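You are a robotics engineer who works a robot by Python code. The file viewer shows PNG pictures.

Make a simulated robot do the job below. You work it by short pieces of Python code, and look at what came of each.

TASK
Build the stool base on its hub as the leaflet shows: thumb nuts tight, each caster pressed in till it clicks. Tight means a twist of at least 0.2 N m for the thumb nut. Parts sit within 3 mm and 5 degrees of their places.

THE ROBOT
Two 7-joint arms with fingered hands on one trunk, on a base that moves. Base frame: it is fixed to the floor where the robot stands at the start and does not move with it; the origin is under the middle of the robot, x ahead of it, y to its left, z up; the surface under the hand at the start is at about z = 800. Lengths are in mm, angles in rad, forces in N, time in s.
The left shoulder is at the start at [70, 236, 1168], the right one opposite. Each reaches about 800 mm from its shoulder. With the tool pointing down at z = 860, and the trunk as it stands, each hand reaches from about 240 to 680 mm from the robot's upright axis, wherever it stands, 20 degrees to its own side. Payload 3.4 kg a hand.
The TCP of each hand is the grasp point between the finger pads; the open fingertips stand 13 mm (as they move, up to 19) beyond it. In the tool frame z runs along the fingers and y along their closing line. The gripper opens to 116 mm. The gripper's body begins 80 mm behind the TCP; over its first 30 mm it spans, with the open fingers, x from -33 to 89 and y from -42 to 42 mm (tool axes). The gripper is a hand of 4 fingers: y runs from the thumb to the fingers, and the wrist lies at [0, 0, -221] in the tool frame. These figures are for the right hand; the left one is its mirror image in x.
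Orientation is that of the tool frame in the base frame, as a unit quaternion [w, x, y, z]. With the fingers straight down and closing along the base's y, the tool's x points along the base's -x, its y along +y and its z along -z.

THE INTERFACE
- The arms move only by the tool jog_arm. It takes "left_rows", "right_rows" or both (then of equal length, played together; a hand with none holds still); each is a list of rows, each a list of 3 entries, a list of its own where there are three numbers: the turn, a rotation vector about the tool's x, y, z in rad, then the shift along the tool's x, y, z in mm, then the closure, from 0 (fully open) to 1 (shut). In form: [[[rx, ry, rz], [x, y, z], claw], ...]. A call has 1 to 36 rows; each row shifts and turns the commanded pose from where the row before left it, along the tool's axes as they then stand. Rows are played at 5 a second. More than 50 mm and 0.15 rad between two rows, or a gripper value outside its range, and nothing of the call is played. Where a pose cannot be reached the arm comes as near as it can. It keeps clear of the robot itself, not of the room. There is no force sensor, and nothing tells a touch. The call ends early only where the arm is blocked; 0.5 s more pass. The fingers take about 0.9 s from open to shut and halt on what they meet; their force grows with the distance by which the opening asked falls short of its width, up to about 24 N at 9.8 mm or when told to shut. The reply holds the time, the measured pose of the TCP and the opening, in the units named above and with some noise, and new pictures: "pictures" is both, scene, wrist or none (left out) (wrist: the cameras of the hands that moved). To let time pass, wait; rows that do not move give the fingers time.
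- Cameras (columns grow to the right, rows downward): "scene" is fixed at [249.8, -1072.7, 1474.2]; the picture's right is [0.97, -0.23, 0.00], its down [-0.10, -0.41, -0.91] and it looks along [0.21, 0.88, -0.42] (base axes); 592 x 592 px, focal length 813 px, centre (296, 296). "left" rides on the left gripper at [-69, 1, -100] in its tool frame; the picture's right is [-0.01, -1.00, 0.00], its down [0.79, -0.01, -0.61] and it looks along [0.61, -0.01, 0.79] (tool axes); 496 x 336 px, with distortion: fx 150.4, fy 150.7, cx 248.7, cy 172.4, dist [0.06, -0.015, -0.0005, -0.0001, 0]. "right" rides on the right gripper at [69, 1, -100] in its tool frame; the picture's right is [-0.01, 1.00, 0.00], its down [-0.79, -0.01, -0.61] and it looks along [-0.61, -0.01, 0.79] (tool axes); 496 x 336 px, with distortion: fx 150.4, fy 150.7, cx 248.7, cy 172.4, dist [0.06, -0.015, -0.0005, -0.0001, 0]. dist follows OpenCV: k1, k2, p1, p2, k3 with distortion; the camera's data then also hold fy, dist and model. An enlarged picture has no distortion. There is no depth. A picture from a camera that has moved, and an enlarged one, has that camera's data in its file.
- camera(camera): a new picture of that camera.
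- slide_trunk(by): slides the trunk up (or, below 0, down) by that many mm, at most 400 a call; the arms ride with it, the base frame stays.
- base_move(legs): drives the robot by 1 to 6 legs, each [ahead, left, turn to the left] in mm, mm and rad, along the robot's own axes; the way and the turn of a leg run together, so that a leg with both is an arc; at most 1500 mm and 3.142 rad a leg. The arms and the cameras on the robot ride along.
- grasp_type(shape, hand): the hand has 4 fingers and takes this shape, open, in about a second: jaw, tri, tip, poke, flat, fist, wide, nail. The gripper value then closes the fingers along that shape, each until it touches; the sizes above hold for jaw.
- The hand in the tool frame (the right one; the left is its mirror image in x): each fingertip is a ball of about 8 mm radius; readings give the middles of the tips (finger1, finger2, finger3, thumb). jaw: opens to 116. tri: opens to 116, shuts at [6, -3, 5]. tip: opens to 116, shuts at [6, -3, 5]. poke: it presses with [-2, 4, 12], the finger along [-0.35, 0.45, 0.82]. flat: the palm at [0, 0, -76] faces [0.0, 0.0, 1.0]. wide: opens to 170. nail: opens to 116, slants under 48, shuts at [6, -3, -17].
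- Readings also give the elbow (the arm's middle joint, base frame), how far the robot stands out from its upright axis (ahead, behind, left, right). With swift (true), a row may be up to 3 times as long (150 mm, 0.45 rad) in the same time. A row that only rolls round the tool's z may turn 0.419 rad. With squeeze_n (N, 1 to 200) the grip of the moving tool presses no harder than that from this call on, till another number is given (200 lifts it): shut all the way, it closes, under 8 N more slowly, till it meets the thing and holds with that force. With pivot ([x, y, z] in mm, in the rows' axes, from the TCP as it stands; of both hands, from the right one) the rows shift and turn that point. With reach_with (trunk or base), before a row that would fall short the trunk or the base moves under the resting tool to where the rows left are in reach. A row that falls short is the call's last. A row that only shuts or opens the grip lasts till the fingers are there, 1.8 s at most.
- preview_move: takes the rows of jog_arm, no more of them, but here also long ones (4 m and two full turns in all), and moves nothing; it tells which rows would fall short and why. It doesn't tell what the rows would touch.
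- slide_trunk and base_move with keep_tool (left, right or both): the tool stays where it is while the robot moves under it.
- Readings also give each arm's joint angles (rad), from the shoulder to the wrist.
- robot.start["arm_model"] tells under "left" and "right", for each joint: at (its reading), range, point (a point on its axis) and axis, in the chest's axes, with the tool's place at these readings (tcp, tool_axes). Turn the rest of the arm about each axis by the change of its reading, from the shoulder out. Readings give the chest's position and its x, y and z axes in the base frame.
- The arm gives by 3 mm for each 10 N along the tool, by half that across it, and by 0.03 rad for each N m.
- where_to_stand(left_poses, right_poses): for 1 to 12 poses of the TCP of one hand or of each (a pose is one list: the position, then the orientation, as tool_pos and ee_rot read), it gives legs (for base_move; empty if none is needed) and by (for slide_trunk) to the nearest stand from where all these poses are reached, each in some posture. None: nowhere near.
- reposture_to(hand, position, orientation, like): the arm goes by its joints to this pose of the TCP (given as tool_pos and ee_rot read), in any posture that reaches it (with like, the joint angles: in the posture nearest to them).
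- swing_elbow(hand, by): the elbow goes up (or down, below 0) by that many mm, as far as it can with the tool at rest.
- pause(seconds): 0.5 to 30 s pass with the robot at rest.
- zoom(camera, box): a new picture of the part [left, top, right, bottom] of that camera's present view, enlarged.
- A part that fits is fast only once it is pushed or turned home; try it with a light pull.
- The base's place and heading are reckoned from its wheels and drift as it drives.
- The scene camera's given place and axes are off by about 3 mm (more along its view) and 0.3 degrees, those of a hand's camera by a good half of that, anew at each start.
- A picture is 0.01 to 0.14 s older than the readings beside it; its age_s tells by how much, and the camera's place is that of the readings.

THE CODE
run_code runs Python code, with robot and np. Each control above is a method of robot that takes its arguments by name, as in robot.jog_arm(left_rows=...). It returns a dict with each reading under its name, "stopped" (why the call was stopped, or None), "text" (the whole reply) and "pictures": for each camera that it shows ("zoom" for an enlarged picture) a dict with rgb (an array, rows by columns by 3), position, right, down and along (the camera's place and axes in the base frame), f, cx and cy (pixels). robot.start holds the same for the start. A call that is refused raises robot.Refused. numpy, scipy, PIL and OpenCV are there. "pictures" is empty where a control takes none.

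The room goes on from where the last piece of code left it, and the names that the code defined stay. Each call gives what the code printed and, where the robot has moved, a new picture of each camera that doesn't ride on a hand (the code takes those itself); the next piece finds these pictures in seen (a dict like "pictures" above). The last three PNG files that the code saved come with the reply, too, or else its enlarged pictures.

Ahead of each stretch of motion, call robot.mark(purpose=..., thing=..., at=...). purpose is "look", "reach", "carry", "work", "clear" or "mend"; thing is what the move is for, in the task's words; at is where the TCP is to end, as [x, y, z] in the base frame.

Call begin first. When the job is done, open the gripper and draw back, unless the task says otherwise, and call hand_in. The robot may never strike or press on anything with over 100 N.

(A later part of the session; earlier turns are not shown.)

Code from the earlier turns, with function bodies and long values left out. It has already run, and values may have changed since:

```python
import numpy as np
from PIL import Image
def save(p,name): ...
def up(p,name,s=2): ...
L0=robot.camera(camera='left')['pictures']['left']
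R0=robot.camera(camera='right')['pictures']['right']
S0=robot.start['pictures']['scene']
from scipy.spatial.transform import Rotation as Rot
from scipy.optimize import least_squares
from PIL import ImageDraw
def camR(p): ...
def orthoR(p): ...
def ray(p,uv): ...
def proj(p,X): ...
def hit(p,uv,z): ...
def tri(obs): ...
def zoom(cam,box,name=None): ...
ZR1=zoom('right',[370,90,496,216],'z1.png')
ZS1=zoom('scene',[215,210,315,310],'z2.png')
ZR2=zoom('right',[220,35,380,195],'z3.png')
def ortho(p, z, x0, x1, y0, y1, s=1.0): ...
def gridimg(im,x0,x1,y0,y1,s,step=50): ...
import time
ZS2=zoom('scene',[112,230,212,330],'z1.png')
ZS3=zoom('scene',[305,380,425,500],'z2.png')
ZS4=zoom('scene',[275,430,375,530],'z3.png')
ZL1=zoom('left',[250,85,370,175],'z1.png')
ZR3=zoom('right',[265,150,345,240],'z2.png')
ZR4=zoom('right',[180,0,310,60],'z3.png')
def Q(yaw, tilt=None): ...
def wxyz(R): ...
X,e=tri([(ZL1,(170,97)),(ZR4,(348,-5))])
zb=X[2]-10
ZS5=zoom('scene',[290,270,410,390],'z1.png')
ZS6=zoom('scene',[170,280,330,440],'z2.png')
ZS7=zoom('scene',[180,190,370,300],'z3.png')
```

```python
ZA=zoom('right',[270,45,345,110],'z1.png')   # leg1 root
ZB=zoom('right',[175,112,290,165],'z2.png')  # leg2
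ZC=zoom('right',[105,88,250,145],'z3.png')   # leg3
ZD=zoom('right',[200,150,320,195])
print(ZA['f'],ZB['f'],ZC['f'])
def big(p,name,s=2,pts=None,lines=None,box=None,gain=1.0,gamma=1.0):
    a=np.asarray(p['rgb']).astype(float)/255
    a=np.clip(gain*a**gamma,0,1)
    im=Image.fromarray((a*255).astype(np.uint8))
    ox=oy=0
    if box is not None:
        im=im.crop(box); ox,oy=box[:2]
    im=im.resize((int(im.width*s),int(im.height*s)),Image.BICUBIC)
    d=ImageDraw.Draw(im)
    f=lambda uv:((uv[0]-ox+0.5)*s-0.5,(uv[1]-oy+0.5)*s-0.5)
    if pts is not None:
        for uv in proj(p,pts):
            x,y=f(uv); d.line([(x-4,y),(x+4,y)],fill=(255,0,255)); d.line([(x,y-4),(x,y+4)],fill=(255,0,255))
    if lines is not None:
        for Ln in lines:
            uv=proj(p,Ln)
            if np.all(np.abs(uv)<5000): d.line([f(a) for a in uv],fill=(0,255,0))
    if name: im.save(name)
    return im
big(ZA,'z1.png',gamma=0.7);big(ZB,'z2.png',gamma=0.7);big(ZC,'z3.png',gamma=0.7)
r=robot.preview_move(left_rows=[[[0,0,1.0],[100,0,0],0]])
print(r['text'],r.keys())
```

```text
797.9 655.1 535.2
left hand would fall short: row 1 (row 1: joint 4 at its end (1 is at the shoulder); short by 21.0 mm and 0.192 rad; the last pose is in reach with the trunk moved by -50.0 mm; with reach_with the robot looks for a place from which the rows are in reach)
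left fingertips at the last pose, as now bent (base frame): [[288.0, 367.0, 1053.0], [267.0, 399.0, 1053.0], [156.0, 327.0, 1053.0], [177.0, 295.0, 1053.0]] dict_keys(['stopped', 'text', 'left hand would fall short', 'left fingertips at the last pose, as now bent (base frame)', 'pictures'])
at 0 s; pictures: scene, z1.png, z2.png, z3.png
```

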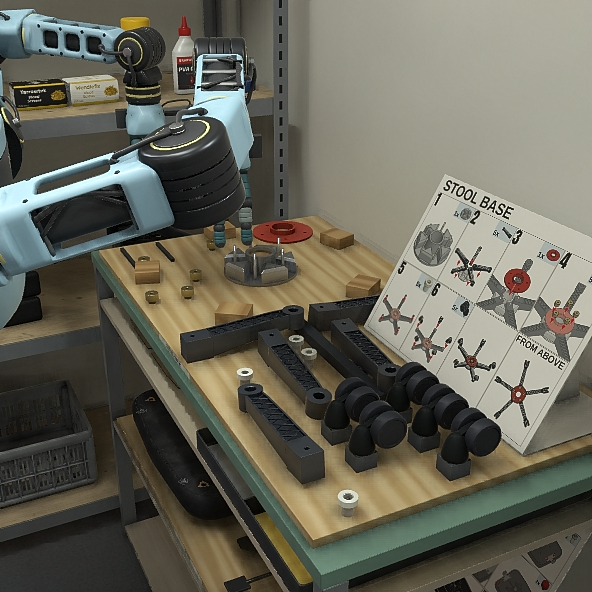

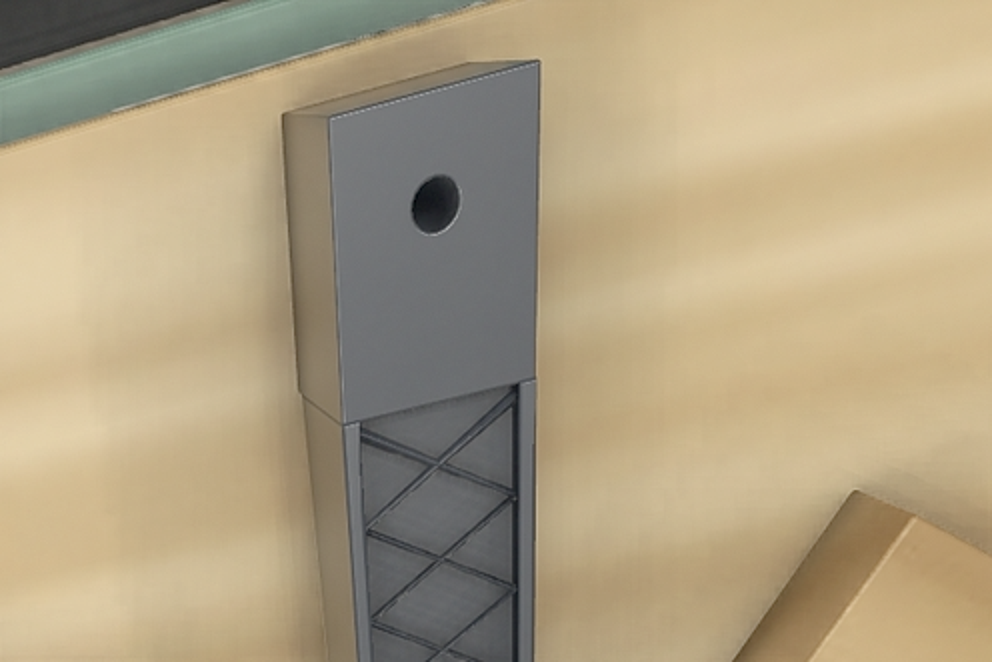

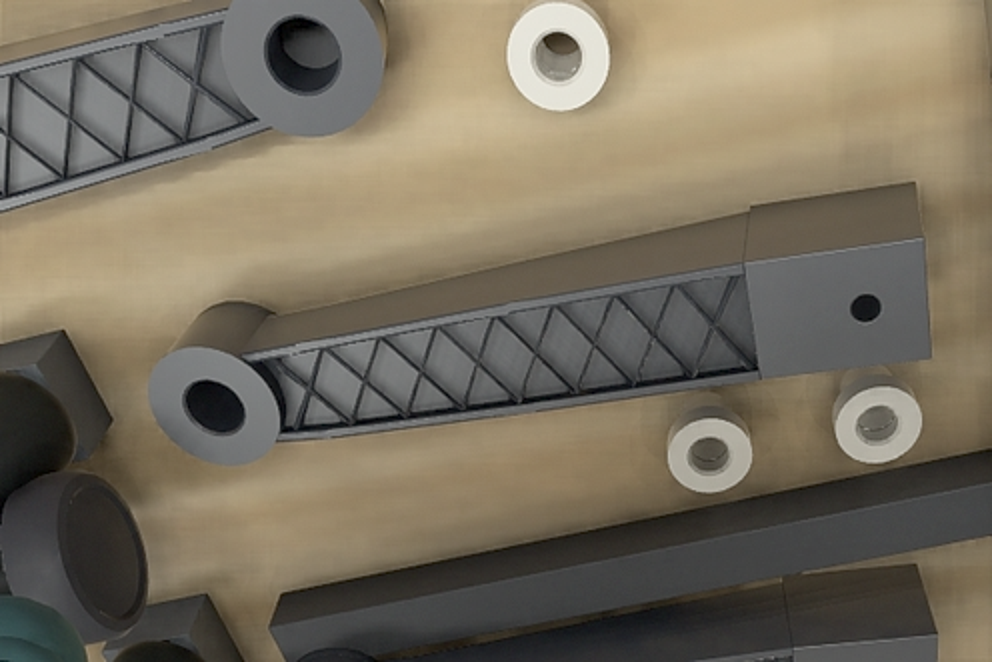

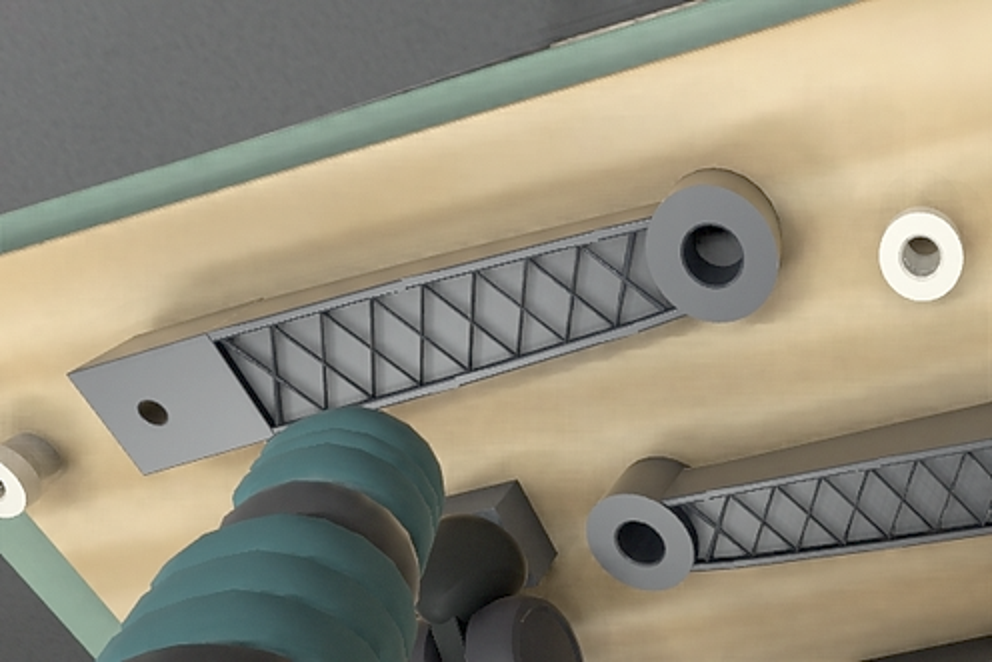

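```python
for p in (S0,ZS1,ZS2,ZS3,ZS4,ZS5,ZS6,ZS7): p['cam']='scene'
for p in (R0,ZR1,ZR2,ZR3,ZR4,ZA,ZB,ZC,ZD): p['cam']='right'
for p in (L0,ZL1): p['cam']='left'
CAL={'scene':np.zeros(6),'right':np.zeros(6),'left':np.zeros(6)}
def cor(p,c=None):
    c=CAL[p['cam']] if c is None else c
    M=orthoR(p); q=dict(p)
    q['position']=np.asarray(p['position'])+c[:3]@M
    M2=Rot.from_rotvec(c[3:]*1e-3).as_matrix().T@M
    q['right'],q['down'],q['along']=M2
    return q
h=lambda u,v:((u+.5)/2-.5,(v+.5)/2-.5)
OBS={
'l1h':[(ZA,h(436,204)),(ZS6,(82,207)),(L0,h(776,150))],
'l1a':[(ZA,h(329,119)),(ZS6,(62,229))],'l1b':[(ZA,h(540,61)),(ZS6,(37,199))],
'l1c':[(ZA,h(345,424)),(ZS6,(158,207))],'l1d':[(ZA,h(536,378)),(ZS6,(136,180))],
'l1e':[(ZA,h(283,115)),(ZS6,(65,308))],'l1f':[(ZA,h(301,393)),(ZS6,(162,287))],
'l1B':[(ZR3,(241,26)),(ZS6,(456,109))],
'l2h':[(ZB,h(865,308)),(ZS6,(375,204))],'l2B':[(ZB,h(214,406)),(ZS6,(551,428))],
'l3h':[(ZC,h(152,412)),(ZS4,(188,109))],'l3B':[(ZC,h(712,255)),(ZS6,(297,403))],
'l4h':[(ZR3,(152,107)),(ZS5,(266,264))],'l4B':[(ZR2,(67,314)),(ZS5,(496,492))],
'l5h':[(ZR3,(243,87)),(ZS5,(157,182))],
's1':[(ZB,h(559,55)),(ZS6,(277,341)),(L0,h(960,43))],'s2':[(ZB,h(878,423)),(ZS6,(466,218))],'s3':[(ZB,h(710,455)),(ZS6,(514,266))],
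's4':[(R0,h(203,274)),(ZS4,(433,392))],
't0':[(ZS1,(237,258)),(ZR1,(229,157))],'t1':[(ZS1,(116,209)),(ZR1,(320,122))],'t2':[(ZS1,(378,164)),(ZR1,(265,217))],'t3':[(ZS1,(401,227)),(ZR1,(202,214))],
'p0':[(ZS1,(279,146)),(ZR1,(384,183))],'p1':[(ZS1,(419,172)),(ZR1,(311,217))],'p2':[(ZS1,(531,133)),(ZR1,(304,252))],'p3':[(ZS1,(311,92)),(ZR1,(417,200))],
'n1':[(ZS2,(235,372)),(L0,h(499,210)),(R0,h(903,42))],'n2':[(ZS2,(447,344)),(L0,h(492,125)),(R0,h(856,142))],
'n3':[(ZS2,(494,245)),(L0,h(394,83)),(R0,h(918,171))],'n4':[(ZS2,(189,167)),(L0,h(319,208))],
'n5':[(ZS2,(592,67)),(ZR1,(468,68))],
}
def bundle(OBS,cams=('scene','right','left'),sig={'scene':(3.5,5.),'right':(1.8,3.),'left':(1.8,3.)},px=0.8):
    names=list(OBS); X0=np.array([tri([(cor(p),uv) for p,uv in OBS[n]])[0] for n in names])
    def res(x):
        C=dict(CAL); C.update({c:x[6*i:6*i+6] for i,c in enumerate(cams)}); X=x[6*len(cams):].reshape(-1,3); r=[]
        for n,Xi in zip(names,X):
            for p,uv in OBS[n]: r+=list((proj(cor(p,C[p['cam']]),Xi)[0]-uv)/px)
        for c in cams: r+=list(C[c][:3]/sig[c][0])+list(C[c][3:]/sig[c][1])
        return np.array(r)
    s=least_squares(res,np.r_[np.concatenate([CAL[c] for c in cams]),X0.ravel()],loss='soft_l1')
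    return {c:s.x[6*i:6*i+6] for i,c in enumerate(cams)},dict(zip(names,s.x[6*len(cams):].reshape(-1,3))),s
C,PT,s=bundle(OBS); print(C,np.abs(s.fun).max(),np.std(s.fun)); CAL.update(C)
for k,v in PT.items(): print(k,v)
for i in '1234':
    d=PT['l%sB'%i]-PT['l%sh'%i]; print(i,np.linalg.norm(d),np.degrees(np.arctan2(d[1],d[0])),np.degrees(np.arcsin(d[2]/np.linalg.norm(d))))
N=np.linalg.norm
print(N(PT['l1a']-PT['l1b']),N(PT['l1c']-PT['l1d']),N(PT['l1a']-PT['l1c']),N(PT['l1a']-PT['l1e']),N(PT['l1h']-(PT['l1a']+PT['l1b'])/2))
```

```text
{'scene': array([ 0.44, -2.34, -0.05,  1.72,  1.48, -4.34]), 'right': array([-0.63,  0.59,  2.25, -0.55, -1.05,  1.35]), 'left': array([-0.46,  2.  ,  0.68, -1.94, -1.07, -0.45])} 2.101501847864 0.4700683556905895
l1h [360.45 117.22 852.28]
l1a [348.9   97.27 853.04]
l1b [341.69 130.38 851.77]
l1c [392.88 106.8  853.87]
l1d [386.64 140.47 851.01]
l1e [348.66  97.42 813.4 ]
l1f [393.34 107.24 813.1 ]
l1B [538.98 153.78 863.88]
l2h [486.37  84.46 855.96]
l2B [519.32 -95.55 844.83]
l3h [ 466.52 -233.34  856.63]
l3B [425.33 -54.91 844.9 ]
l4h [616.13 105.37 852.21]
l4B [634.43 -77.95 863.48]
l5h [594.27 168.6  856.12]
s1 [427.9    6.34 838.15]
s2 [530.18  94.91 838.28]
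s3 [540.18  46.1  838.66]
s4 [ 497.19 -317.96  840.71]
t0 [519.08 399.88 872.38]
t1 [486.43 448.69 874.14]
t2 [583.45 474.26 872.83]
t3 [577.82 411.41 873.96]
p0 [581.9  648.49 815.68]
p1 [628.47 608.82 815.72]
p2 [680.15 639.34 816.25]
p3 [605.71 703.63 816.25]
n1 [310.03 347.1  831.97]
n2 [378.27 353.99 831.89]
n3 [403.   431.63 831.75]
n4 [307.24 527.12 830.69]
n5 [459.48 595.88 829.54]
1 182.60790467891093 11.573311130712856 3.6412581867503806
2 183.33944543868694 -79.62735148741987 -3.4798470257701197
3 183.49895603131236 102.99889775856192 -3.663333547799356
4 184.57659432656143 -84.30104888160196 3.5010290671918045
33.91001039311547 34.361994264149544 45.005622692799285 39.63629940612564 15.529130608102387
at 0 s; pictures: none, as the robot has not moved
```

```python
AM=robot.start['arm_model']
def rotm(a,t):
    c,s=np.cos(t),np.sin(t); x,y,z=a
    K=np.array([[0,-z,y],[z,0,-x],[-y,x,0]])
    return np.eye(3)+s*K+(1-c)*K@K
_AM={}
for hd in ('left','right'):
    m=AM[hd]; ax=np.array(m['axis'],float); ax/=N(ax,axis=1,keepdims=True)
    T=np.array(m['tool_axes'],float).T; u,s_,vt=np.linalg.svd(T)
    _AM[hd]=(np.array(m['at']),np.array(m['point'],float),ax,np.array(m['tcp'],float),u@vt,np.array(m['range']))
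def fk(hd,q):
    at,pt,ax,tcp,T,rg=_AM[hd]
    R=np.eye(3); t=np.zeros(3); P=[];A=[]
    for i in range(7):
        P.append(R@pt[i]+t); A.append(R@ax[i])
        Ri=rotm(ax[i],q[i]-at[i]); t=R@(pt[i]-Ri@pt[i])+t; R=R@Ri
    return R@tcp+t,R@T,np.array(P),np.array(A)
def chestT(base):  # x,y,heading(deg),chest z
    Rb=rotm((0,0,1),np.radians(base[2])); return Rb,np.array([base[0],base[1],base[3]])+Rb@np.array([2.5,2.2,0])
def ik(hd,base,pos,R,q0,iters=60,elbow_up=0.0):
    Rb,tb=chestT(base); p=Rb.T@(np.asarray(pos,float)-tb); Rt=Rb.T@(R.as_matrix() if hasattr(R,'as_matrix') else R)
    rg=_AM[hd][5]; q=np.array(q0,float); mid=rg.mean(1); half=(rg[:,1]-rg[:,0])/2
    for it in range(iters):
        x,Rx,P,A=fk(hd,q)
        e=np.r_[(p-x)/300,Rot.from_matrix(Rt@Rx.T).as_rotvec()]
        J=np.r_[np.cross(A,x-P).T/300,A.T]
        Jp=J.T@np.linalg.inv(J@J.T+1e-4*np.eye(6))
        z=(q-mid)/half; g=-0.3*z**7
        dq=Jp@e+(np.eye(7)-Jp@J)@g*(it<iters-8)
        n=np.abs(dq).max(); dq*=min(1,0.3/n) if n>0 else 1
        q=np.clip(q+dq,rg[:,0],rg[:,1])
    x,Rx,P,A=fk(hd,q)
    err=N(p-x)+300*N(Rot.from_matrix(Rt@Rx.T).as_rotvec())
    marg=np.minimum(q-rg[:,0],rg[:,1]-q)
    return q,err,marg,Rb@P[3]+tb
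qL0=np.array(robot.start['left_joint angles']); qR0=np.array(robot.start['right_joint angles'])
print(ik('left',(0.8,-0.1,0,1167),robot.start['left_tool_pos'],Q(0),qL0))
print(fk('left',np.zeros(7)))
T4=np.array([PT[k] for k in ('t0','t1','t2','t3')]); 
def res(x): 
    a=np.radians(x[3]+72*np.array([3,2,0,4])); return (np.c_[x[0]+x[2]*np.cos(a),x[1]+x[2]*np.sin(a)]-T4[:,:2]).ravel()
s=least_squares(res,[540,448,52,31]); print(s.x,s.fun); HUB=s.x
for nm,uv in [('leaflet bl',(365,327)),('leaflet br',(522,452))]: print(nm,hit(cor(S0),uv,813))
print('far sleeve',hit(cor(ZR3),(241,268),838),'l5B',hit(cor(ZR3),(242,229),845))
print('leaflet tl',[hit(cor(S0),(445,175),z) for z in (1000,1020,1040)])
print(hit(cor(S0),(313,542),812),hit(cor(S0),(317,215),812),hit(cor(S0),(98,252),812),hit(cor(S0),(320,578),794),hit(cor(S0),(91,252),794))
```

```text
(array([ 0.38,  2.11, -0.18,  2.27, -1.03,  1.44, -1.06]), np.float64(2.662505882249585e-13), array([1.53, 0.46, 2.39, 0.24, 1.83, 0.57, 1.94]), array([  46.85,  473.82, 1304.66]))
(array([  69.34,  235.42, -797.92]), array([[-0.,  1.,  0.],
       [ 1.,  0.,  0.],
       [ 0.,  0., -1.]]), array([[  67.5 ,  167.6 ,    0.5 ],
       [  67.5 ,  234.5 ,    0.6 ],
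       [  67.67,  234.54,  -81.45],
       [  96.76,  234.79, -272.85],
       [  68.34,  234.92, -370.11],
       [  68.77,  235.14, -576.52],
       [  68.96,  235.25, -631.52]]), array([[ 0., -1., -0.],
       [ 1.,  0.,  0.],
       [-0., -0.,  1.],
       [ 0., -1., -0.],
       [-0., -0.,  1.],
       [ 0., -1., -0.],
       [-0., -0.,  1.]]))
[538.62 446.18  51.94  31.72] [-0.16 -1.77  0.39  1.36 -0.65 -0.78  0.42  1.19]
leaflet bl [671.96 157.73 813.  ]
leaflet br [ 767.27 -248.65  813.  ]
far sleeve [843.55 222.98 838.  ] l5B [771.68 207.33 845.  ]
leaflet tl [array([ 920.54,  424.45, 1000.  ]), array([ 892.4 ,  361.62, 1020.  ]), array([ 864.27,  298.8 , 1040.  ])]
[ 444.25 -354.43  812.  ] [741.83 762.43 812.  ] [213.69 631.46 812.  ] [ 442.59 -393.83  794.  ] [197.44 681.04 794.  ]
at 0 s; pictures: none, as the robot has not moved
```

```python
TY=13.1
nU=np.array([np.cos(np.radians(TY)),np.sin(np.radians(TY))]); nV=np.array([-nU[1],nU[0]])
def uv2xy(u,v): return u*nU+v*nV
def dirv(a): return np.array([np.cos(np.radians(a)),np.sin(np.radians(a)),0])
PT['l5B']=np.array([771.7,207.3,845])
LEG={}
for i in '12345':
    d=PT['l%sB'%i]-PT['l%sh'%i]; az=np.degrees(np.arctan2(d[1],d[0])); LEG[int(i)]=dict(h=PT['l%sh'%i],az=az,tilt=0 if i in '14' else 7.1)
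def ikall(hd,base,pos,R,seeds):
    best=None
    for q0 in seeds:
        q,err,m,el=ik(hd,base,pos,R,q0,iters=35)
        sc=(m.min() if err<1 else -err/100)
        if el[2]<pos[2]+170: sc=min(sc,0)-0.01
        if best is None or sc>best[0]: best=(sc,q,el)
    return best
seeds=[np.r_[s_,j7] for s_ in ([0.4,2.0,-0.2,1.5,-1.0,1.4],[0.3,1.2,-1.0,1.4,-0.3,1.2],[1.2,1.0,-1.4,1.2,-1,1.4]) for j7 in (-1.5,1.5)]
tasks=[('L%d'%i,LEG[i]['h']+65*dirv(LEG[i]['az'])-[0,0,18],Q(LEG[i]['az']+180)) for i in LEG]
tasks+=[('S%d'%k,np.r_[HUB[:2],842]+117*dirv(31.7+72*k),Q(31.7+72*k+180)) for k in range(5)]
t0=time.time()
for (u0,v0,th,cz) in [(50,0,-45,1200),(50,80,-45,1200),(55,80,-60,1200),(55,160,-60,1200),(55,0,-30,1170),(55,160,-60,1280)]:
    base=(*uv2xy(u0,v0),TY+th,cz)
    print((u0,v0,th,cz),' '.join('%s:%.2f'%(n,ikall('left',base,p,R,seeds)[0]) for n,p,R in tasks),time.time()-t0)
```

```text
(50, 0, -45, 1200) L1:0.04 L2:0.41 L3:0.67 L4:0.74 L5:0.56 S0:0.90 S1:0.54 S2:0.32 S3:0.41 S4:0.82 2.389970541000366
(50, 80, -45, 1200) L1:0.18 L2:0.66 L3:0.57 L4:0.72 L5:0.47 S0:0.88 S1:0.42 S2:0.32 S3:0.35 S4:0.91 3.987980365753174
(55, 80, -60, 1200) L1:-0.05 L2:0.39 L3:0.68 L4:0.77 L5:0.32 S0:0.63 S1:0.56 S2:0.21 S3:0.28 S4:0.56 6.160041809082031
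(55, 160, -60, 1200) L1:0.17 L2:0.66 L3:0.68 L4:0.74 L5:0.29 S0:0.63 S1:0.41 S2:0.21 S3:0.24 S4:0.70 7.788033962249756
(55, 0, -30, 1170) L1:-0.01 L2:0.61 L3:0.47 L4:0.66 L5:0.49 S0:0.70 S1:0.35 S2:0.46 S3:0.44 S4:0.70 9.850927591323853
(55, 160, -60, 1280) L1:0.37 L2:0.83 L3:0.60 L4:0.90 L5:0.36 S0:0.86 S1:0.65 S2:0.40 S3:0.43 S4:0.89 11.90044641494751
at 0 s; pictures: none, as the robot has not moved
```

```python
tasks2=tasks+[('plate',np.array([632,660,830.]),Q(120))]+[(n,PT[n],Q(120)) for n in ('n1','n2','n3','n4','n5')]
for (u0,v0,th,cz) in [(55,162,-55,1240),(55,162,-55,1170),(55,162,-55,1320),(55,140,-50,1240),(55,140,-50,1170)]:
    base=(*uv2xy(u0,v0),TY+th,cz)
    print((u0,v0,th,cz),np.array(base),' '.join('%s:%.2f'%(n,ikall('left',base,p,R,seeds)[0]) for n,p,R in tasks2))

ST=dict(robot.start)
def upd(r):
    global ST
    if 'left_tool_pos' in r: ST=r
    return r
def RQ(q): return Rot.from_quat([q[1],q[2],q[3],q[0]])
def meas(hd='left',r=None):
    r=r or ST
    return np.array(r[hd+'_tool_pos'],float),RQ(r[hd+'_ee_rot'])
def cmdpose(hd='left'):
    key=hd+' fingertips at the last pose, as now bent (base frame)'
    def tips(sh):
        r=robot.preview_move(**{hd+'_rows':[[[0,0,0],sh,GRIP[hd]]]}); return np.array(r[key],float).mean(0)
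    a,b,c,d=tips([1500,0,0]),tips([-1500,0,0]),tips([0,1500,0]),tips([0,-1500,0])
    x=(a-b)/3000;y=(c-d)/3000; M=np.c_[x,y,np.cross(x,y)]; u,_,vt=np.linalg.svd(M); M=u@vt
    return (a+b+c+d)/4-M@np.array(ST[hd+'_fingertips']).mean(0),Rot.from_matrix(M)
GRIP={'left':0.,'right':0.}
t0=time.time(); p,R=cmdpose('left'); print(p,wxyz(R),time.time()-t0)
```

```text
(55, 162, -55, 1240) [  16.85  170.25  -41.9  1240.  ] L1:0.33 L2:0.76 L3:0.47 L4:0.81 L5:0.27 S0:0.78 S1:0.49 S2:0.28 S3:0.35 S4:0.91 plate:0.45 n1:-0.78 n2:0.05 n3:0.21 n4:0.28 n5:0.55
(55, 162, -55, 1170) [  16.85  170.25  -41.9  1170.  ] L1:0.19 L2:0.64 L3:0.55 L4:0.67 L5:0.24 S0:0.67 S1:0.27 S2:0.14 S3:0.22 S4:0.79 plate:0.75 n1:-3.37 n2:-1.13 n3:0.06 n4:0.13 n5:0.32
(55, 162, -55, 1320) [  16.85  170.25  -41.9  1320.  ] L1:0.38 L2:0.90 L3:-0.03 L4:0.89 L5:0.43 S0:0.88 S1:0.45 S2:0.50 S3:0.57 S4:1.12 plate:-0.48 n1:0.19 n2:0.30 n3:0.45 n4:0.51 n5:0.77
(55, 140, -50, 1240) [  21.84  148.82  -36.9  1240.  ] L1:0.30 L2:0.75 L3:0.40 L4:0.80 L5:0.30 S0:0.80 S1:0.46 S2:0.31 S3:0.38 S4:0.95 plate:-0.02 n1:-0.65 n2:0.07 n3:0.24 n4:0.30 n5:0.55
(55, 140, -50, 1170) [  21.84  148.82  -36.9  1170.  ] L1:0.20 L2:0.64 L3:0.48 L4:0.67 L5:0.27 S0:0.72 S1:0.26 S2:0.17 S3:0.25 S4:0.83 plate:0.66 n1:-3.34 n2:-0.90 n3:0.08 n4:0.15 n5:0.32
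[ 322.23  347.18 1058.2 ] [0.0, -0.00020833331976995197, 0.9999999782986138, 0.0] 6.467384576797485
at 0 s; pictures: scene
```

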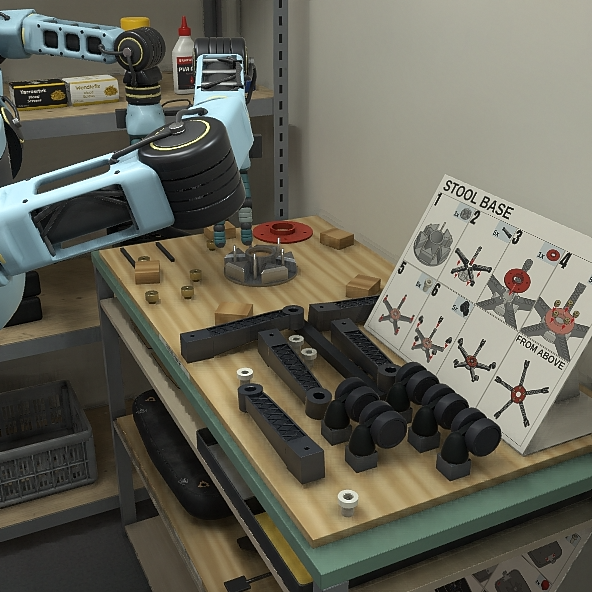

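```python
robot.mark(purpose='reach',thing='leg',at=[623,39,847])
r=upd(robot.slide_trunk(by=70)); print(r['text'])
r=upd(robot.base_move(legs=[[-47,168,-0.731]])); print(r['text'])
def snap(cam='left'):
    p=robot.camera(camera=cam)['pictures'][cam]; p['cam']=cam; return p
def zoom(cam,box,name=None):
    p=robot.zoom(camera=cam,box=[int(round(b)) for b in box])['pictures']['zoom']; p['cam']=cam
    if name: save(p,name)
    return p
L1=snap('left'); big(L1,'l.png')
R1=snap('right'); big(R1,'r.png')
```

```text
t: 1.4
left_tool_pos: [323.1, 348.1, 1126.8]
left_ee_rot: [-0.001, 0.0, 1.0, -0.001]
left_grip_width: 116.1
left_shape: jaw
left_fingertips: [[-19.5, 66.1, 5.6], [19.4, 65.7, 5.4], [19.5, -65.6, 4.6], [-19.0, -65.9, 5.2]]
left_joint angles: [0.412, 2.042, -0.176, 2.272, -1.068, 1.494, -1.028]
left_elbow: [46.1, 480.5, 1357.4]
right_tool_pos: [410.4, 27.6, 1148.8]
right_ee_rot: [-0.001, 0.0, 1.0, -0.001]
right_grip_width: 115.8
right_shape: jaw
right_fingertips: [[18.8, 65.8, 4.7], [-19.4, 66.7, 5.3], [-18.7, -65.9, 4.5], [18.8, -66.4, 6.1]]
right_joint angles: [1.822, 0.201, -1.433, 1.574, 1.822, -1.752, -0.157]
right_elbow: [333.2, -262.2, 1309.4]
trunk travel left (down, up): [-745.0, 195.0]
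robot x, y, heading: [0.8, -0.1, 0.001]
stands out: [451.0, 263.0, 560.0, 321.0]
chest position: [1.7, 1.5, 1236.7]
chest axes: [[1.0, 0.0, -0.0019], [0.0, 1.0, -0.0012], [0.0019, 0.0012, 1.0]]
t: 4.1
left_tool_pos: [489.0, 209.9, 1126.2]
left_ee_rot: [-0.001, 0.364, 0.932, -0.001]
left_grip_width: 116.1
left_shape: jaw
left_fingertips: [[-19.5, 66.1, 5.6], [19.4, 65.7, 5.4], [19.5, -65.6, 4.6], [-19.0, -65.9, 5.2]]
left_joint angles: [0.412, 2.042, -0.175, 2.271, -1.066, 1.494, -1.028]
left_elbow: [378.4, 496.4, 1362.0]
right_tool_pos: [335.6, -86.5, 1150.4]
right_ee_rot: [-0.001, 0.363, 0.932, -0.001]
right_grip_width: 115.8
right_shape: jaw
right_fingertips: [[18.8, 65.8, 4.7], [-19.4, 66.7, 5.3], [-18.7, -65.9, 4.5], [18.8, -66.4, 6.1]]
right_joint angles: [1.824, 0.202, -1.433, 1.574, 1.824, -1.754, -0.157]
right_elbow: [80.8, -248.4, 1310.4]
trunk travel left (down, up): [-744.0, 196.0]
robot x, y, heading: [17.7, 171.2, -0.746]
stands out: [452.0, 263.0, 561.0, 320.0]
chest position: [18.3, 171.4, 1237.1]
chest axes: [[0.7356, -0.6774, -0.0021], [0.6774, 0.7356, -0.0017], [0.0027, -0.0002, 1.0]]
at 4 s; pictures: scene, l.png, r.png
```

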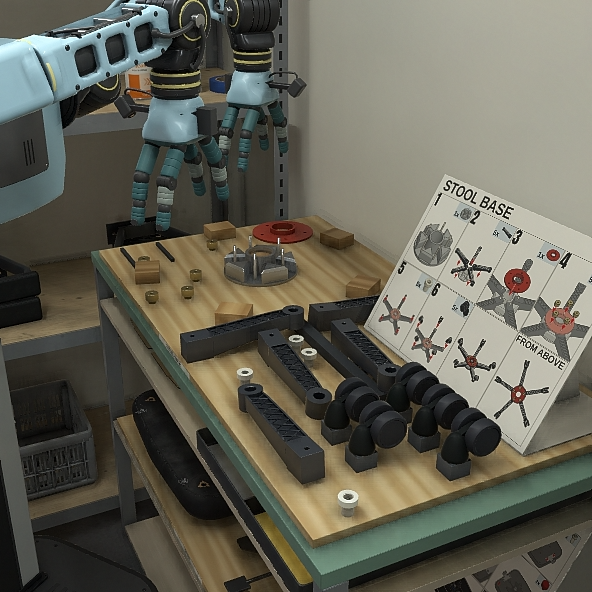

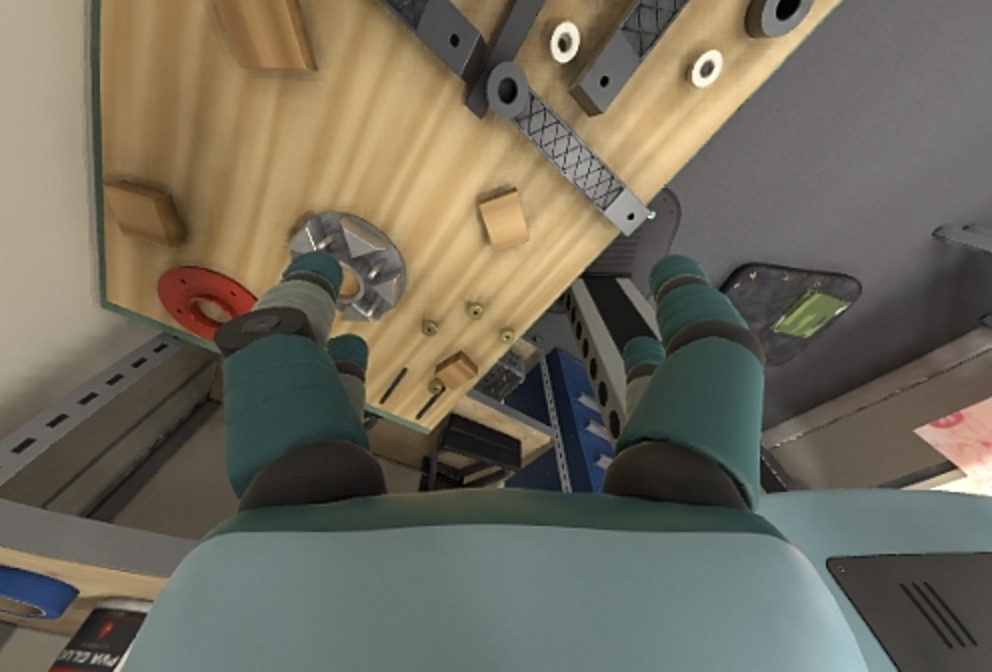

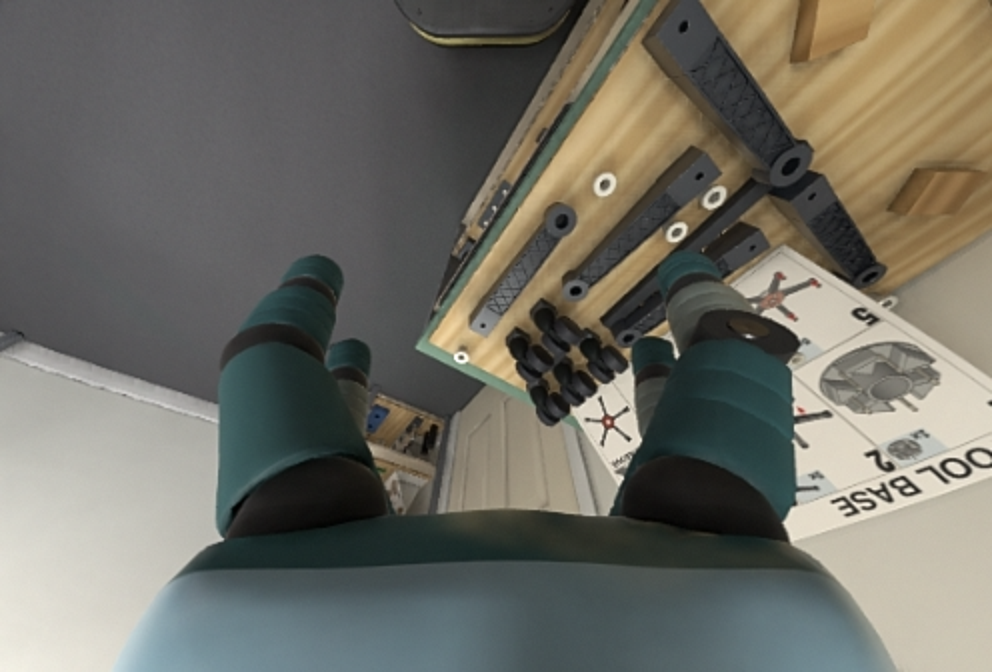

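```python
np.set_printoptions(precision=4,suppress=True,linewidth=160)
for p,r,hd in ((L0,robot.start,'left'),(L1,ST,'left'),(R0,robot.start,'right'),(R1,ST,'right')):
    pos,R=meas(hd,r); print(p['position'],R.inv().apply(p['position']-pos),R.inv().apply(p['along']),R.inv().apply(p['right']), p['along'],p['right'])
L1b=snap('left'); print(L1b['position'],L1b['along'],L1b['age_s'])
np.set_printoptions(precision=2,suppress=True,linewidth=160)
def zat(cam,P,half=None,name=None,ref=None):
    # enlarged picture around 3-D points P
    ref=ref or (snap(cam) if cam!='scene' else S0)
    uv=proj(cor(ref),P); lo,hi=uv.min(0),uv.max(0); c=(lo+hi)/2
    W,H=(496,336) if cam!='scene' else (592,592)
    hw=max((hi[0]-lo[0])/2+6,(hi[1]-lo[1]+12)/2*W/H,half or 0,W/12); hh=hw*H/W
    c[0]=np.clip(c[0],hw,W-hw); c[1]=np.clip(c[1],hh,H-hh)
    return zoom(cam,[c[0]-hw,c[1]-hh,c[0]+hw,c[1]+hh],name)
Z1a=zoom('left',[130,95,225,165]); Z1b=zoom('left',[205,0,370,115]); ZS8=zoom('scene',[212,212,310,310])
big(Z1a,'z1.png',pts=None); big(Z1b,'z2.png',gamma=0.8); big(ZS8,'z3.png')
```

```text
[ 392.   348.4 1157.8] [ -68.8       0.4982 -100.9012] [ 0.6079 -0.005   0.794 ] [-0.0086 -1.      0.0002] [-0.6079 -0.0066 -0.794 ] [ 0.0086 -1.      0.0018]
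[ 538.8  161.6 1228.3] [ -69.237    -2.0283 -102.1737] [ 0.6078 -0.0056  0.794 ] [-0.0106 -0.9999  0.001 ] [-0.4528  0.4069 -0.7933] [-0.6699 -0.7424  0.0016]
[ 342.    26.8 1179.4] [ 68.5967  -0.4967 -98.2622] [-0.6075 -0.0052  0.7944] [-0.0092  1.     -0.0004] [ 0.6059 -0.0068 -0.7956] [ 0.0092  1.     -0.0016]
[ 286.3  -40.3 1249.8] [ 67.6738   0.4272 -99.3245] [-0.6077 -0.0073  0.7942] [-0.0114  0.9999  0.0005] [ 0.4406 -0.4173 -0.7949] [ 0.6847  0.7288 -0.0031]
[ 538.8  161.6 1228.3] [-0.4528  0.4069 -0.7933] 0.107
at 4 s; pictures: z1.png, z2.png, z3.png
```

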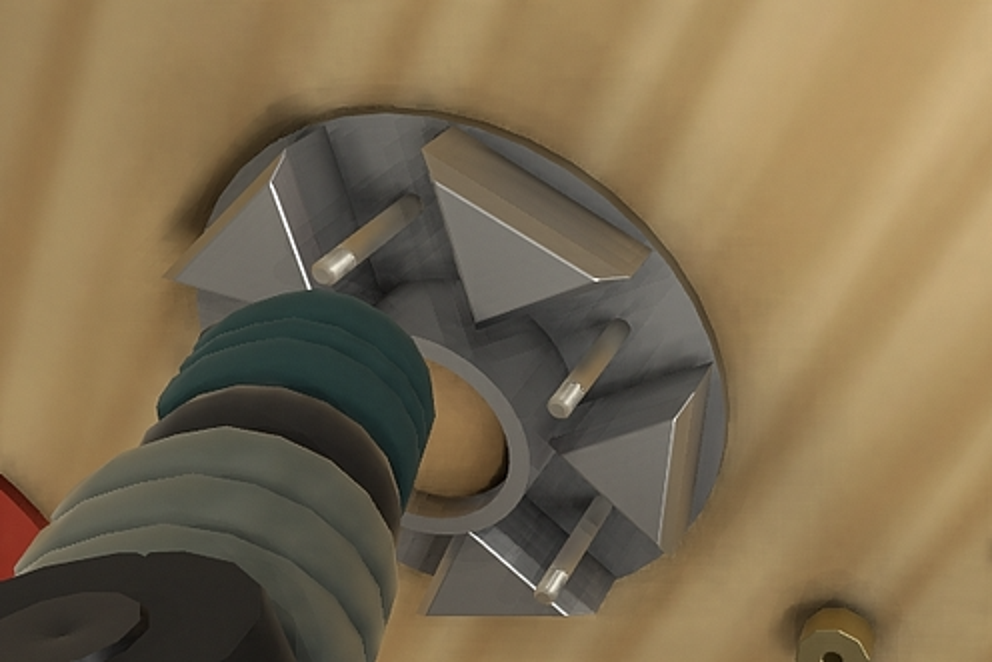

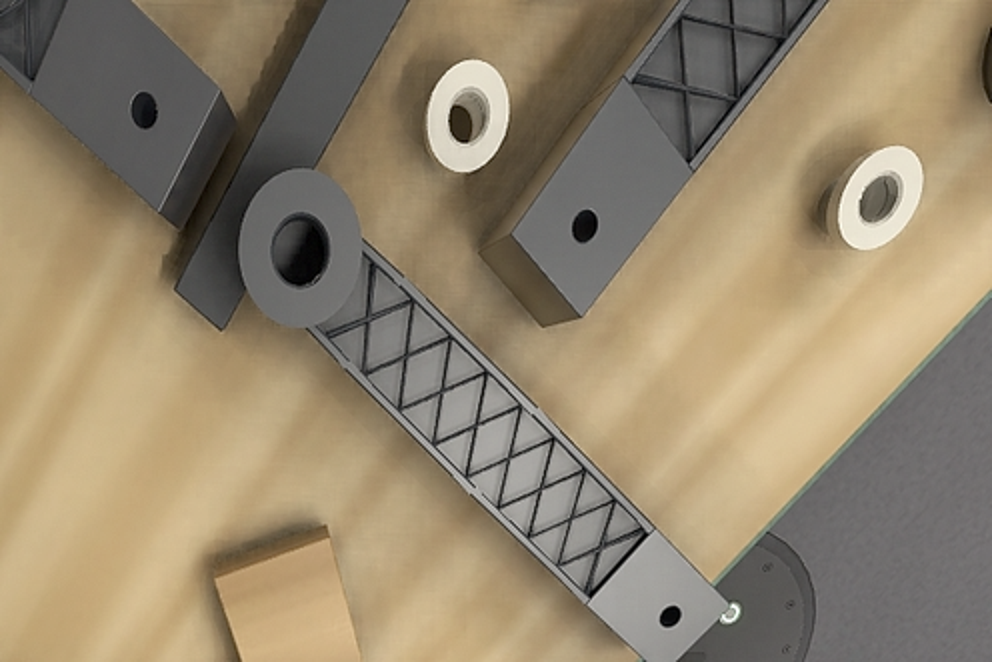

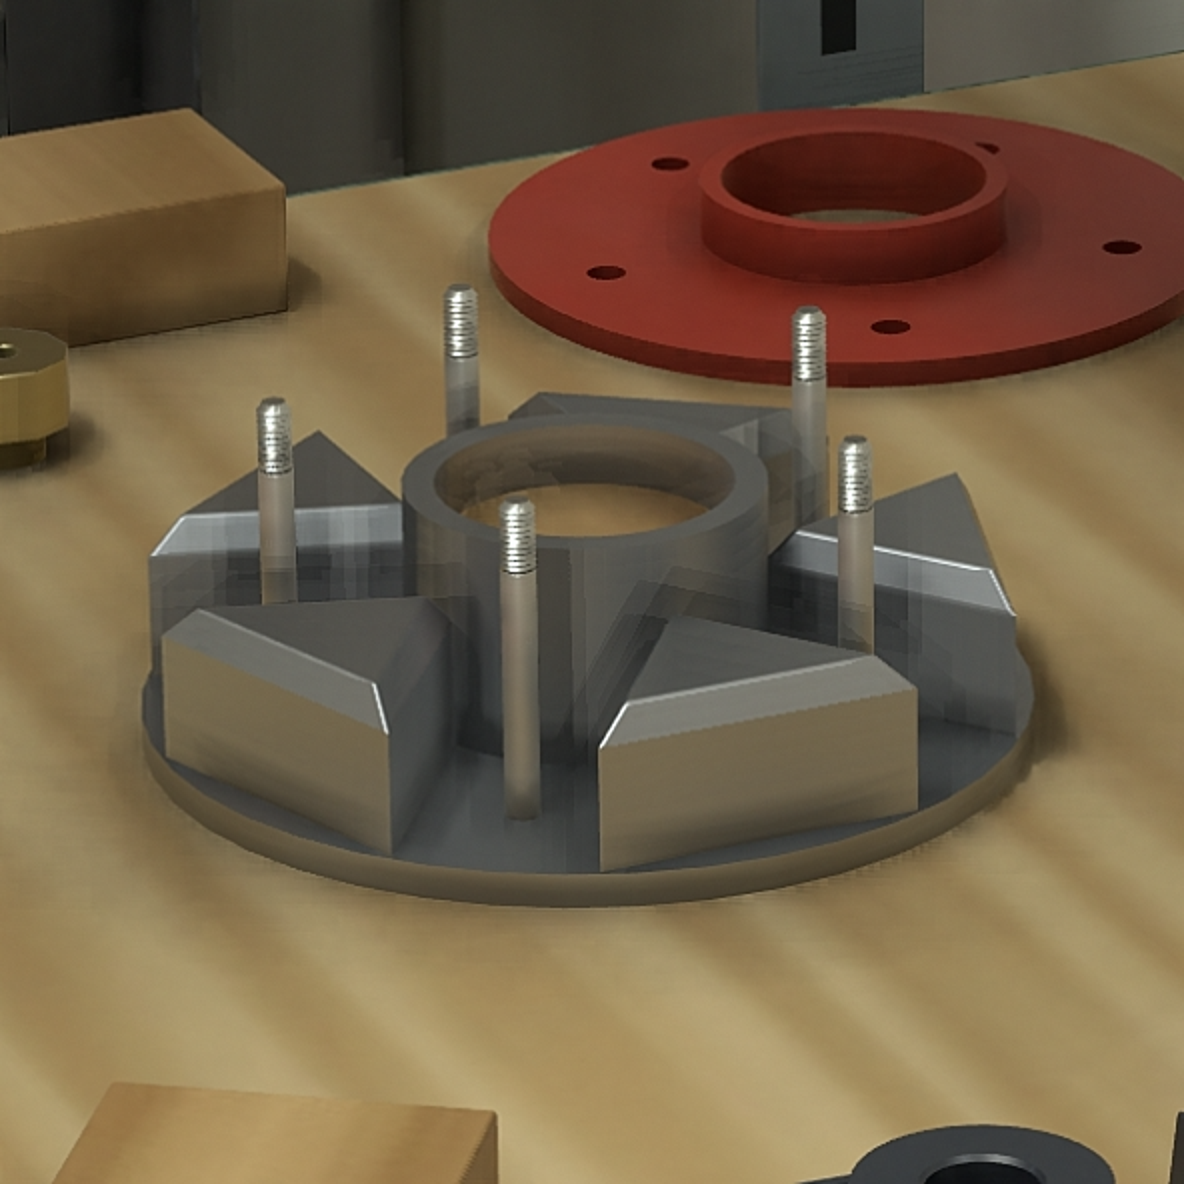

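```python
EP=1
for p in (S0,ZS1,ZS2,ZS3,ZS4,ZS5,ZS6,ZS7,ZS8,R0,ZR1,ZR2,ZR3,ZR4,ZA,ZB,ZC,ZD,L0,ZL1): p['ep']=0
for p in (L1,R1,Z1a,Z1b): p['ep']=1
DR={0:np.zeros(3),1:np.zeros(3)}
def cor(p,c=None,dr=None):
    c=CAL[p['cam']] if c is None else c
    dr=DR[p['ep']] if dr is None else dr
    M=orthoR(p); q=dict(p)
    pos=np.asarray(p['position'])+c[:3]@M
    M2=Rot.from_rotvec(c[3:]*1e-3).as_matrix().T@M
    Rz=rotm((0,0,1),dr[2]*1e-3)
    q['position']=Rz@pos+np.r_[dr[:2],0]
    q['right'],q['down'],q['along']=M2@Rz.T
    return q
def snap(cam='left'):
    p=robot.camera(camera=cam)['pictures'][cam]; p['cam']=cam; p['ep']=0 if cam=='scene' else EP; return p
def zoom(cam,box,name=None):
    p=robot.zoom(camera=cam,box=[int(round(b)) for b in box])['pictures']['zoom']; p['cam']=cam; p['ep']=0 if cam=='scene' else EP
    if name: save(p,name)
    return p
def bundle(OBS,cams=('scene','right','left'),eps=(0,),sig={'scene':(3.5,5.),'right':(1.8,3.),'left':(1.8,3.)},px=0.8):
    names=[n for n in OBS if len(OBS[n])>1]
    pics={id(p):p for n in names for p,_ in OBS[n]}
    per={k:[(i,uv) for i,n in enumerate(names) for p,uv in OBS[n] if id(p)==k] for k in pics}
    X0=np.array([tri([(cor(p),uv) for p,uv in OBS[n]])[0] for n in names]); nc=6*len(cams); ne=3*len(eps)
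    def res(x):
        C=dict(CAL); C.update({c:x[6*i:6*i+6] for i,c in enumerate(cams)})
        D=dict(DR); D.update({e:x[nc+3*i:nc+3*i+3] for i,e in enumerate(eps)})
        X=x[nc+ne:].reshape(-1,3); r=[]
        for k,p in pics.items():
            idx=[i for i,_ in per[k]]; uv=np.array([u for _,u in per[k]],float)
            r.append(((proj(cor(p,C[p['cam']],D[p['ep']]),X[idx])-uv)/px).ravel())
        for c in cams: r+= [C[c][:3]/sig[c][0],C[c][3:]/sig[c][1]]
        for e in eps: r.append(D[e]/np.array([8,8,15.]))
        return np.concatenate(r)
    s=least_squares(res,np.r_[np.concatenate([CAL[c] for c in cams]),np.concatenate([DR[e] for e in eps]+[[]]),X0.ravel()],loss='soft_l1')
    CAL.update({c:s.x[6*i:6*i+6] for i,c in enumerate(cams)}); DR.update({e:s.x[nc+3*i:nc+3*i+3] for i,e in enumerate(eps)})
    PT.update(dict(zip(names,s.x[nc+ne:].reshape(-1,3))))
    sd=np.sqrt(np.diag(np.linalg.inv(s.jac.T@s.jac)))[:nc+ne]
    print('rms',np.std(s.fun),'max',np.abs(s.fun).max()); 
    for i,c in enumerate(cams): print(c,CAL[c],'+-',sd[6*i:6*i+6])
    print('drift',{e:DR[e] for e in eps})
    return s
def add(n,p,uv): OBS.setdefault(n,[]).append((p,uv))
for k in ('t0','t1','t2','t3'): OBS[k]=[o for o in OBS[k] if o[0] is not ZS1]
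add('t0',ZS8,h(517,500));add('t1',ZS8,h(273,401));add('t2',ZS8,h(808,310));add('t3',ZS8,h(854,440));add('t4',ZS8,h(459,288));add('t4',ZR1,(340,165))
add('t3',Z1a,h(322,275));add('t0',Z1a,h(560,407));add('t1',Z1a,h(545,596))
add('b0',ZS8,h(523,812));add('b0',Z1a,h(619,329))
add('w1',ZS8,h(629,703));add('w1',Z1a,h(600,281)); add('w2',ZS8,h(870,657)); add('w2',Z1a,h(435,182)); add('w3',ZS8,h(667,617));add('w3',Z1a,h(477,323))
add('w4',ZS8,h(376,683));add('w4',Z1a,h(674,421));add('w5',ZS8,h(992,569));add('w5',Z1a,h(272,183))
add('l5h',Z1b,h(144,110));add('l1B',Z1b,h(300,248));add('l2h',Z1b,h(585,226));add('l1h',Z1b,h(670,616));add('s1',Z1b,h(880,197));add('s3',Z1b,h(468,116))
OBS['s3'].pop(); add('s2',Z1b,h(468,116))
OBS['l5h'].pop(); add('l4h',Z1b,h(144,110))
s=bundle(OBS)
for k,v in PT.items(): print(k,v)
```

```text
rms 9.367764842152543 max 125.40788238779051
scene [ 0.85 -2.96 -0.69  1.23  1.34 -0.97] +- [2.81 3.41 3.42 2.4  2.07 3.21]
right [-0.06  0.91  2.53  0.94 -0.71  2.37] +- [1.44 1.58 2.44 2.66 2.25 2.36]
left [-0.18  2.27  1.21  0.31 -2.61 -1.48] +- [1.6  2.56 1.76 2.8  2.96 2.69]
drift {0: array([ -3.11,   2.26, -15.3 ])}
l1h [359.08 114.79 852.43]
l1a [347.23  95.   853.2 ]
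l1b [340.55 128.2  851.98]
l1c [391.38 103.86 853.87]
l1d [385.66 137.62 851.06]
l1e [346.93  95.21 813.49]
l1f [391.78 104.34 813.03]
l1B [539.03 149.23 862.92]
l2h [484.53  80.07 855.62]
l2B [ 514.66 -100.54  844.22]
l3h [ 459.59 -237.48  856.06]
l3B [421.23 -58.34 844.63]
l4h [625.79 132.5  833.48]
l4B [630.26 -84.84 862.54]
l5h [594.12 162.67 855.35]
s1 [424.77   2.59 838.09]
s2 [528.68  89.61 837.86]
s3 [537.85  40.86 838.05]
s4 [ 488.86 -322.63  839.94]
t0 [521.64 392.7  873.64]
t1 [491.01 445.89 873.65]
t2 [588.51 469.33 872.19]
t3 [581.86 406.62 873.01]
p0 [589.97 645.16 814.31]
p1 [635.93 604.4  814.29]
p2 [688.3  634.37 814.59]
p3 [614.87 700.56 814.62]
n1 [312.39 345.06 832.59]
n2 [380.76 350.8  832.3 ]
n3 [406.77 427.98 832.15]
n4 [312.54 524.41 831.68]
n5 [466.31 593.74 828.85]
l5B [771.7 207.3 845. ]
t4 [532.44 494.6  872.16]
b0 [521.91 394.4  817.1 ]
w1 [534.95 370.56 845.38]
w2 [578.25 381.16 844.68]
w3 [549.81 407.25 844.13]
w4 [496.7  389.62 845.03]
w5 [606.78 412.58 844.95]
at 4 s; pictures: none, as the robot has not moved
```

```python
OBS['l4h'].pop(); add('l5h',Z1b,h(144,110))
s=bundle(OBS)
for k,v in PT.items(): print(k,v)
def hubfit():
    T5=np.array([PT[k] for k in ('t2','t4','t1','t0','t3')])
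    def res(x): 
        a=np.radians(x[3]+72*np.arange(5)); return (np.c_[x[0]+x[2]*np.cos(a),x[1]+x[2]*np.sin(a)]-T5[:,:2]).ravel()
    s=least_squares(res,[540,448,52,31]); print('hub',s.x,s.fun,T5[:,2]); return s.x
HUB=hubfit()
```

```text
rms 0.5313887721053622 max 2.449511633581807
scene [ 0.84 -2.83 -0.82  1.56  1.32 -1.87] +- [2.75 3.3  3.44 2.37 2.03 3.18]
right [ 0.04  0.94  2.04  0.11 -1.3   2.14] +- [1.41 1.6  2.13 2.54 2.31 2.29]
left [-0.12  1.87  1.3  -0.77 -1.78 -1.31] +- [1.59 2.23 1.77 2.86 2.68 2.63]
drift {0: array([ -3.36,   2.19, -15.4 ])}
l1h [358.86 114.62 852.65]
l1a [347.01  94.84 853.4 ]
l1b [340.33 128.05 852.18]
l1c [391.16 103.68 854.13]
l1d [385.45 137.45 851.31]
l1e [346.73  95.02 813.72]
l1f [391.59 104.13 813.32]
l1B [538.75 149.08 863.31]
l2h [484.32  79.94 855.94]
l2B [ 514.46 -100.85  844.68]
l3h [ 459.38 -237.89  856.54]
l3B [421.03 -58.62 844.96]
l4h [614.67  98.71 851.91]
l4B [629.99 -85.15 863.11]
l5h [593.79 162.49 855.82]
s1 [424.58   2.48 838.31]
s2 [528.45  89.5  838.24]
s3 [537.63  40.6  838.51]
s4 [ 488.66 -323.09  840.51]
t0 [521.22 392.03 874.26]
t1 [490.61 445.1  874.28]
t2 [587.96 468.38 872.99]
t3 [581.33 405.74 873.78]
p0 [589.21 643.12 815.55]
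p1 [635.22 602.77 815.42]
p2 [687.5  632.63 815.8 ]
p3 [613.99 698.08 816.03]
n1 [312.11 344.65 832.9 ]
n2 [380.46 350.37 832.69]
n3 [406.41 427.3  832.68]
n4 [312.18 523.59 832.17]
n5 [465.73 591.82 829.92]
l5B [771.7 207.3 845. ]
t4 [531.89 493.46 872.97]
b0 [521.5  393.71 817.76]
w1 [534.53 369.89 846.03]
w2 [577.76 380.39 845.42]
w3 [549.34 406.44 844.85]
w4 [496.32 389.   845.62]
w5 [606.2  411.62 845.8 ]
hub [542.6  440.94  52.89  30.44] [ 0.24 -0.64 -0.69 -0.87 -0.65  0.96  0.25  0.43  0.85  0.11] [872.99 872.97 874.28 874.26 873.78]
at 4 s; pictures: none, as the robot has not moved
```

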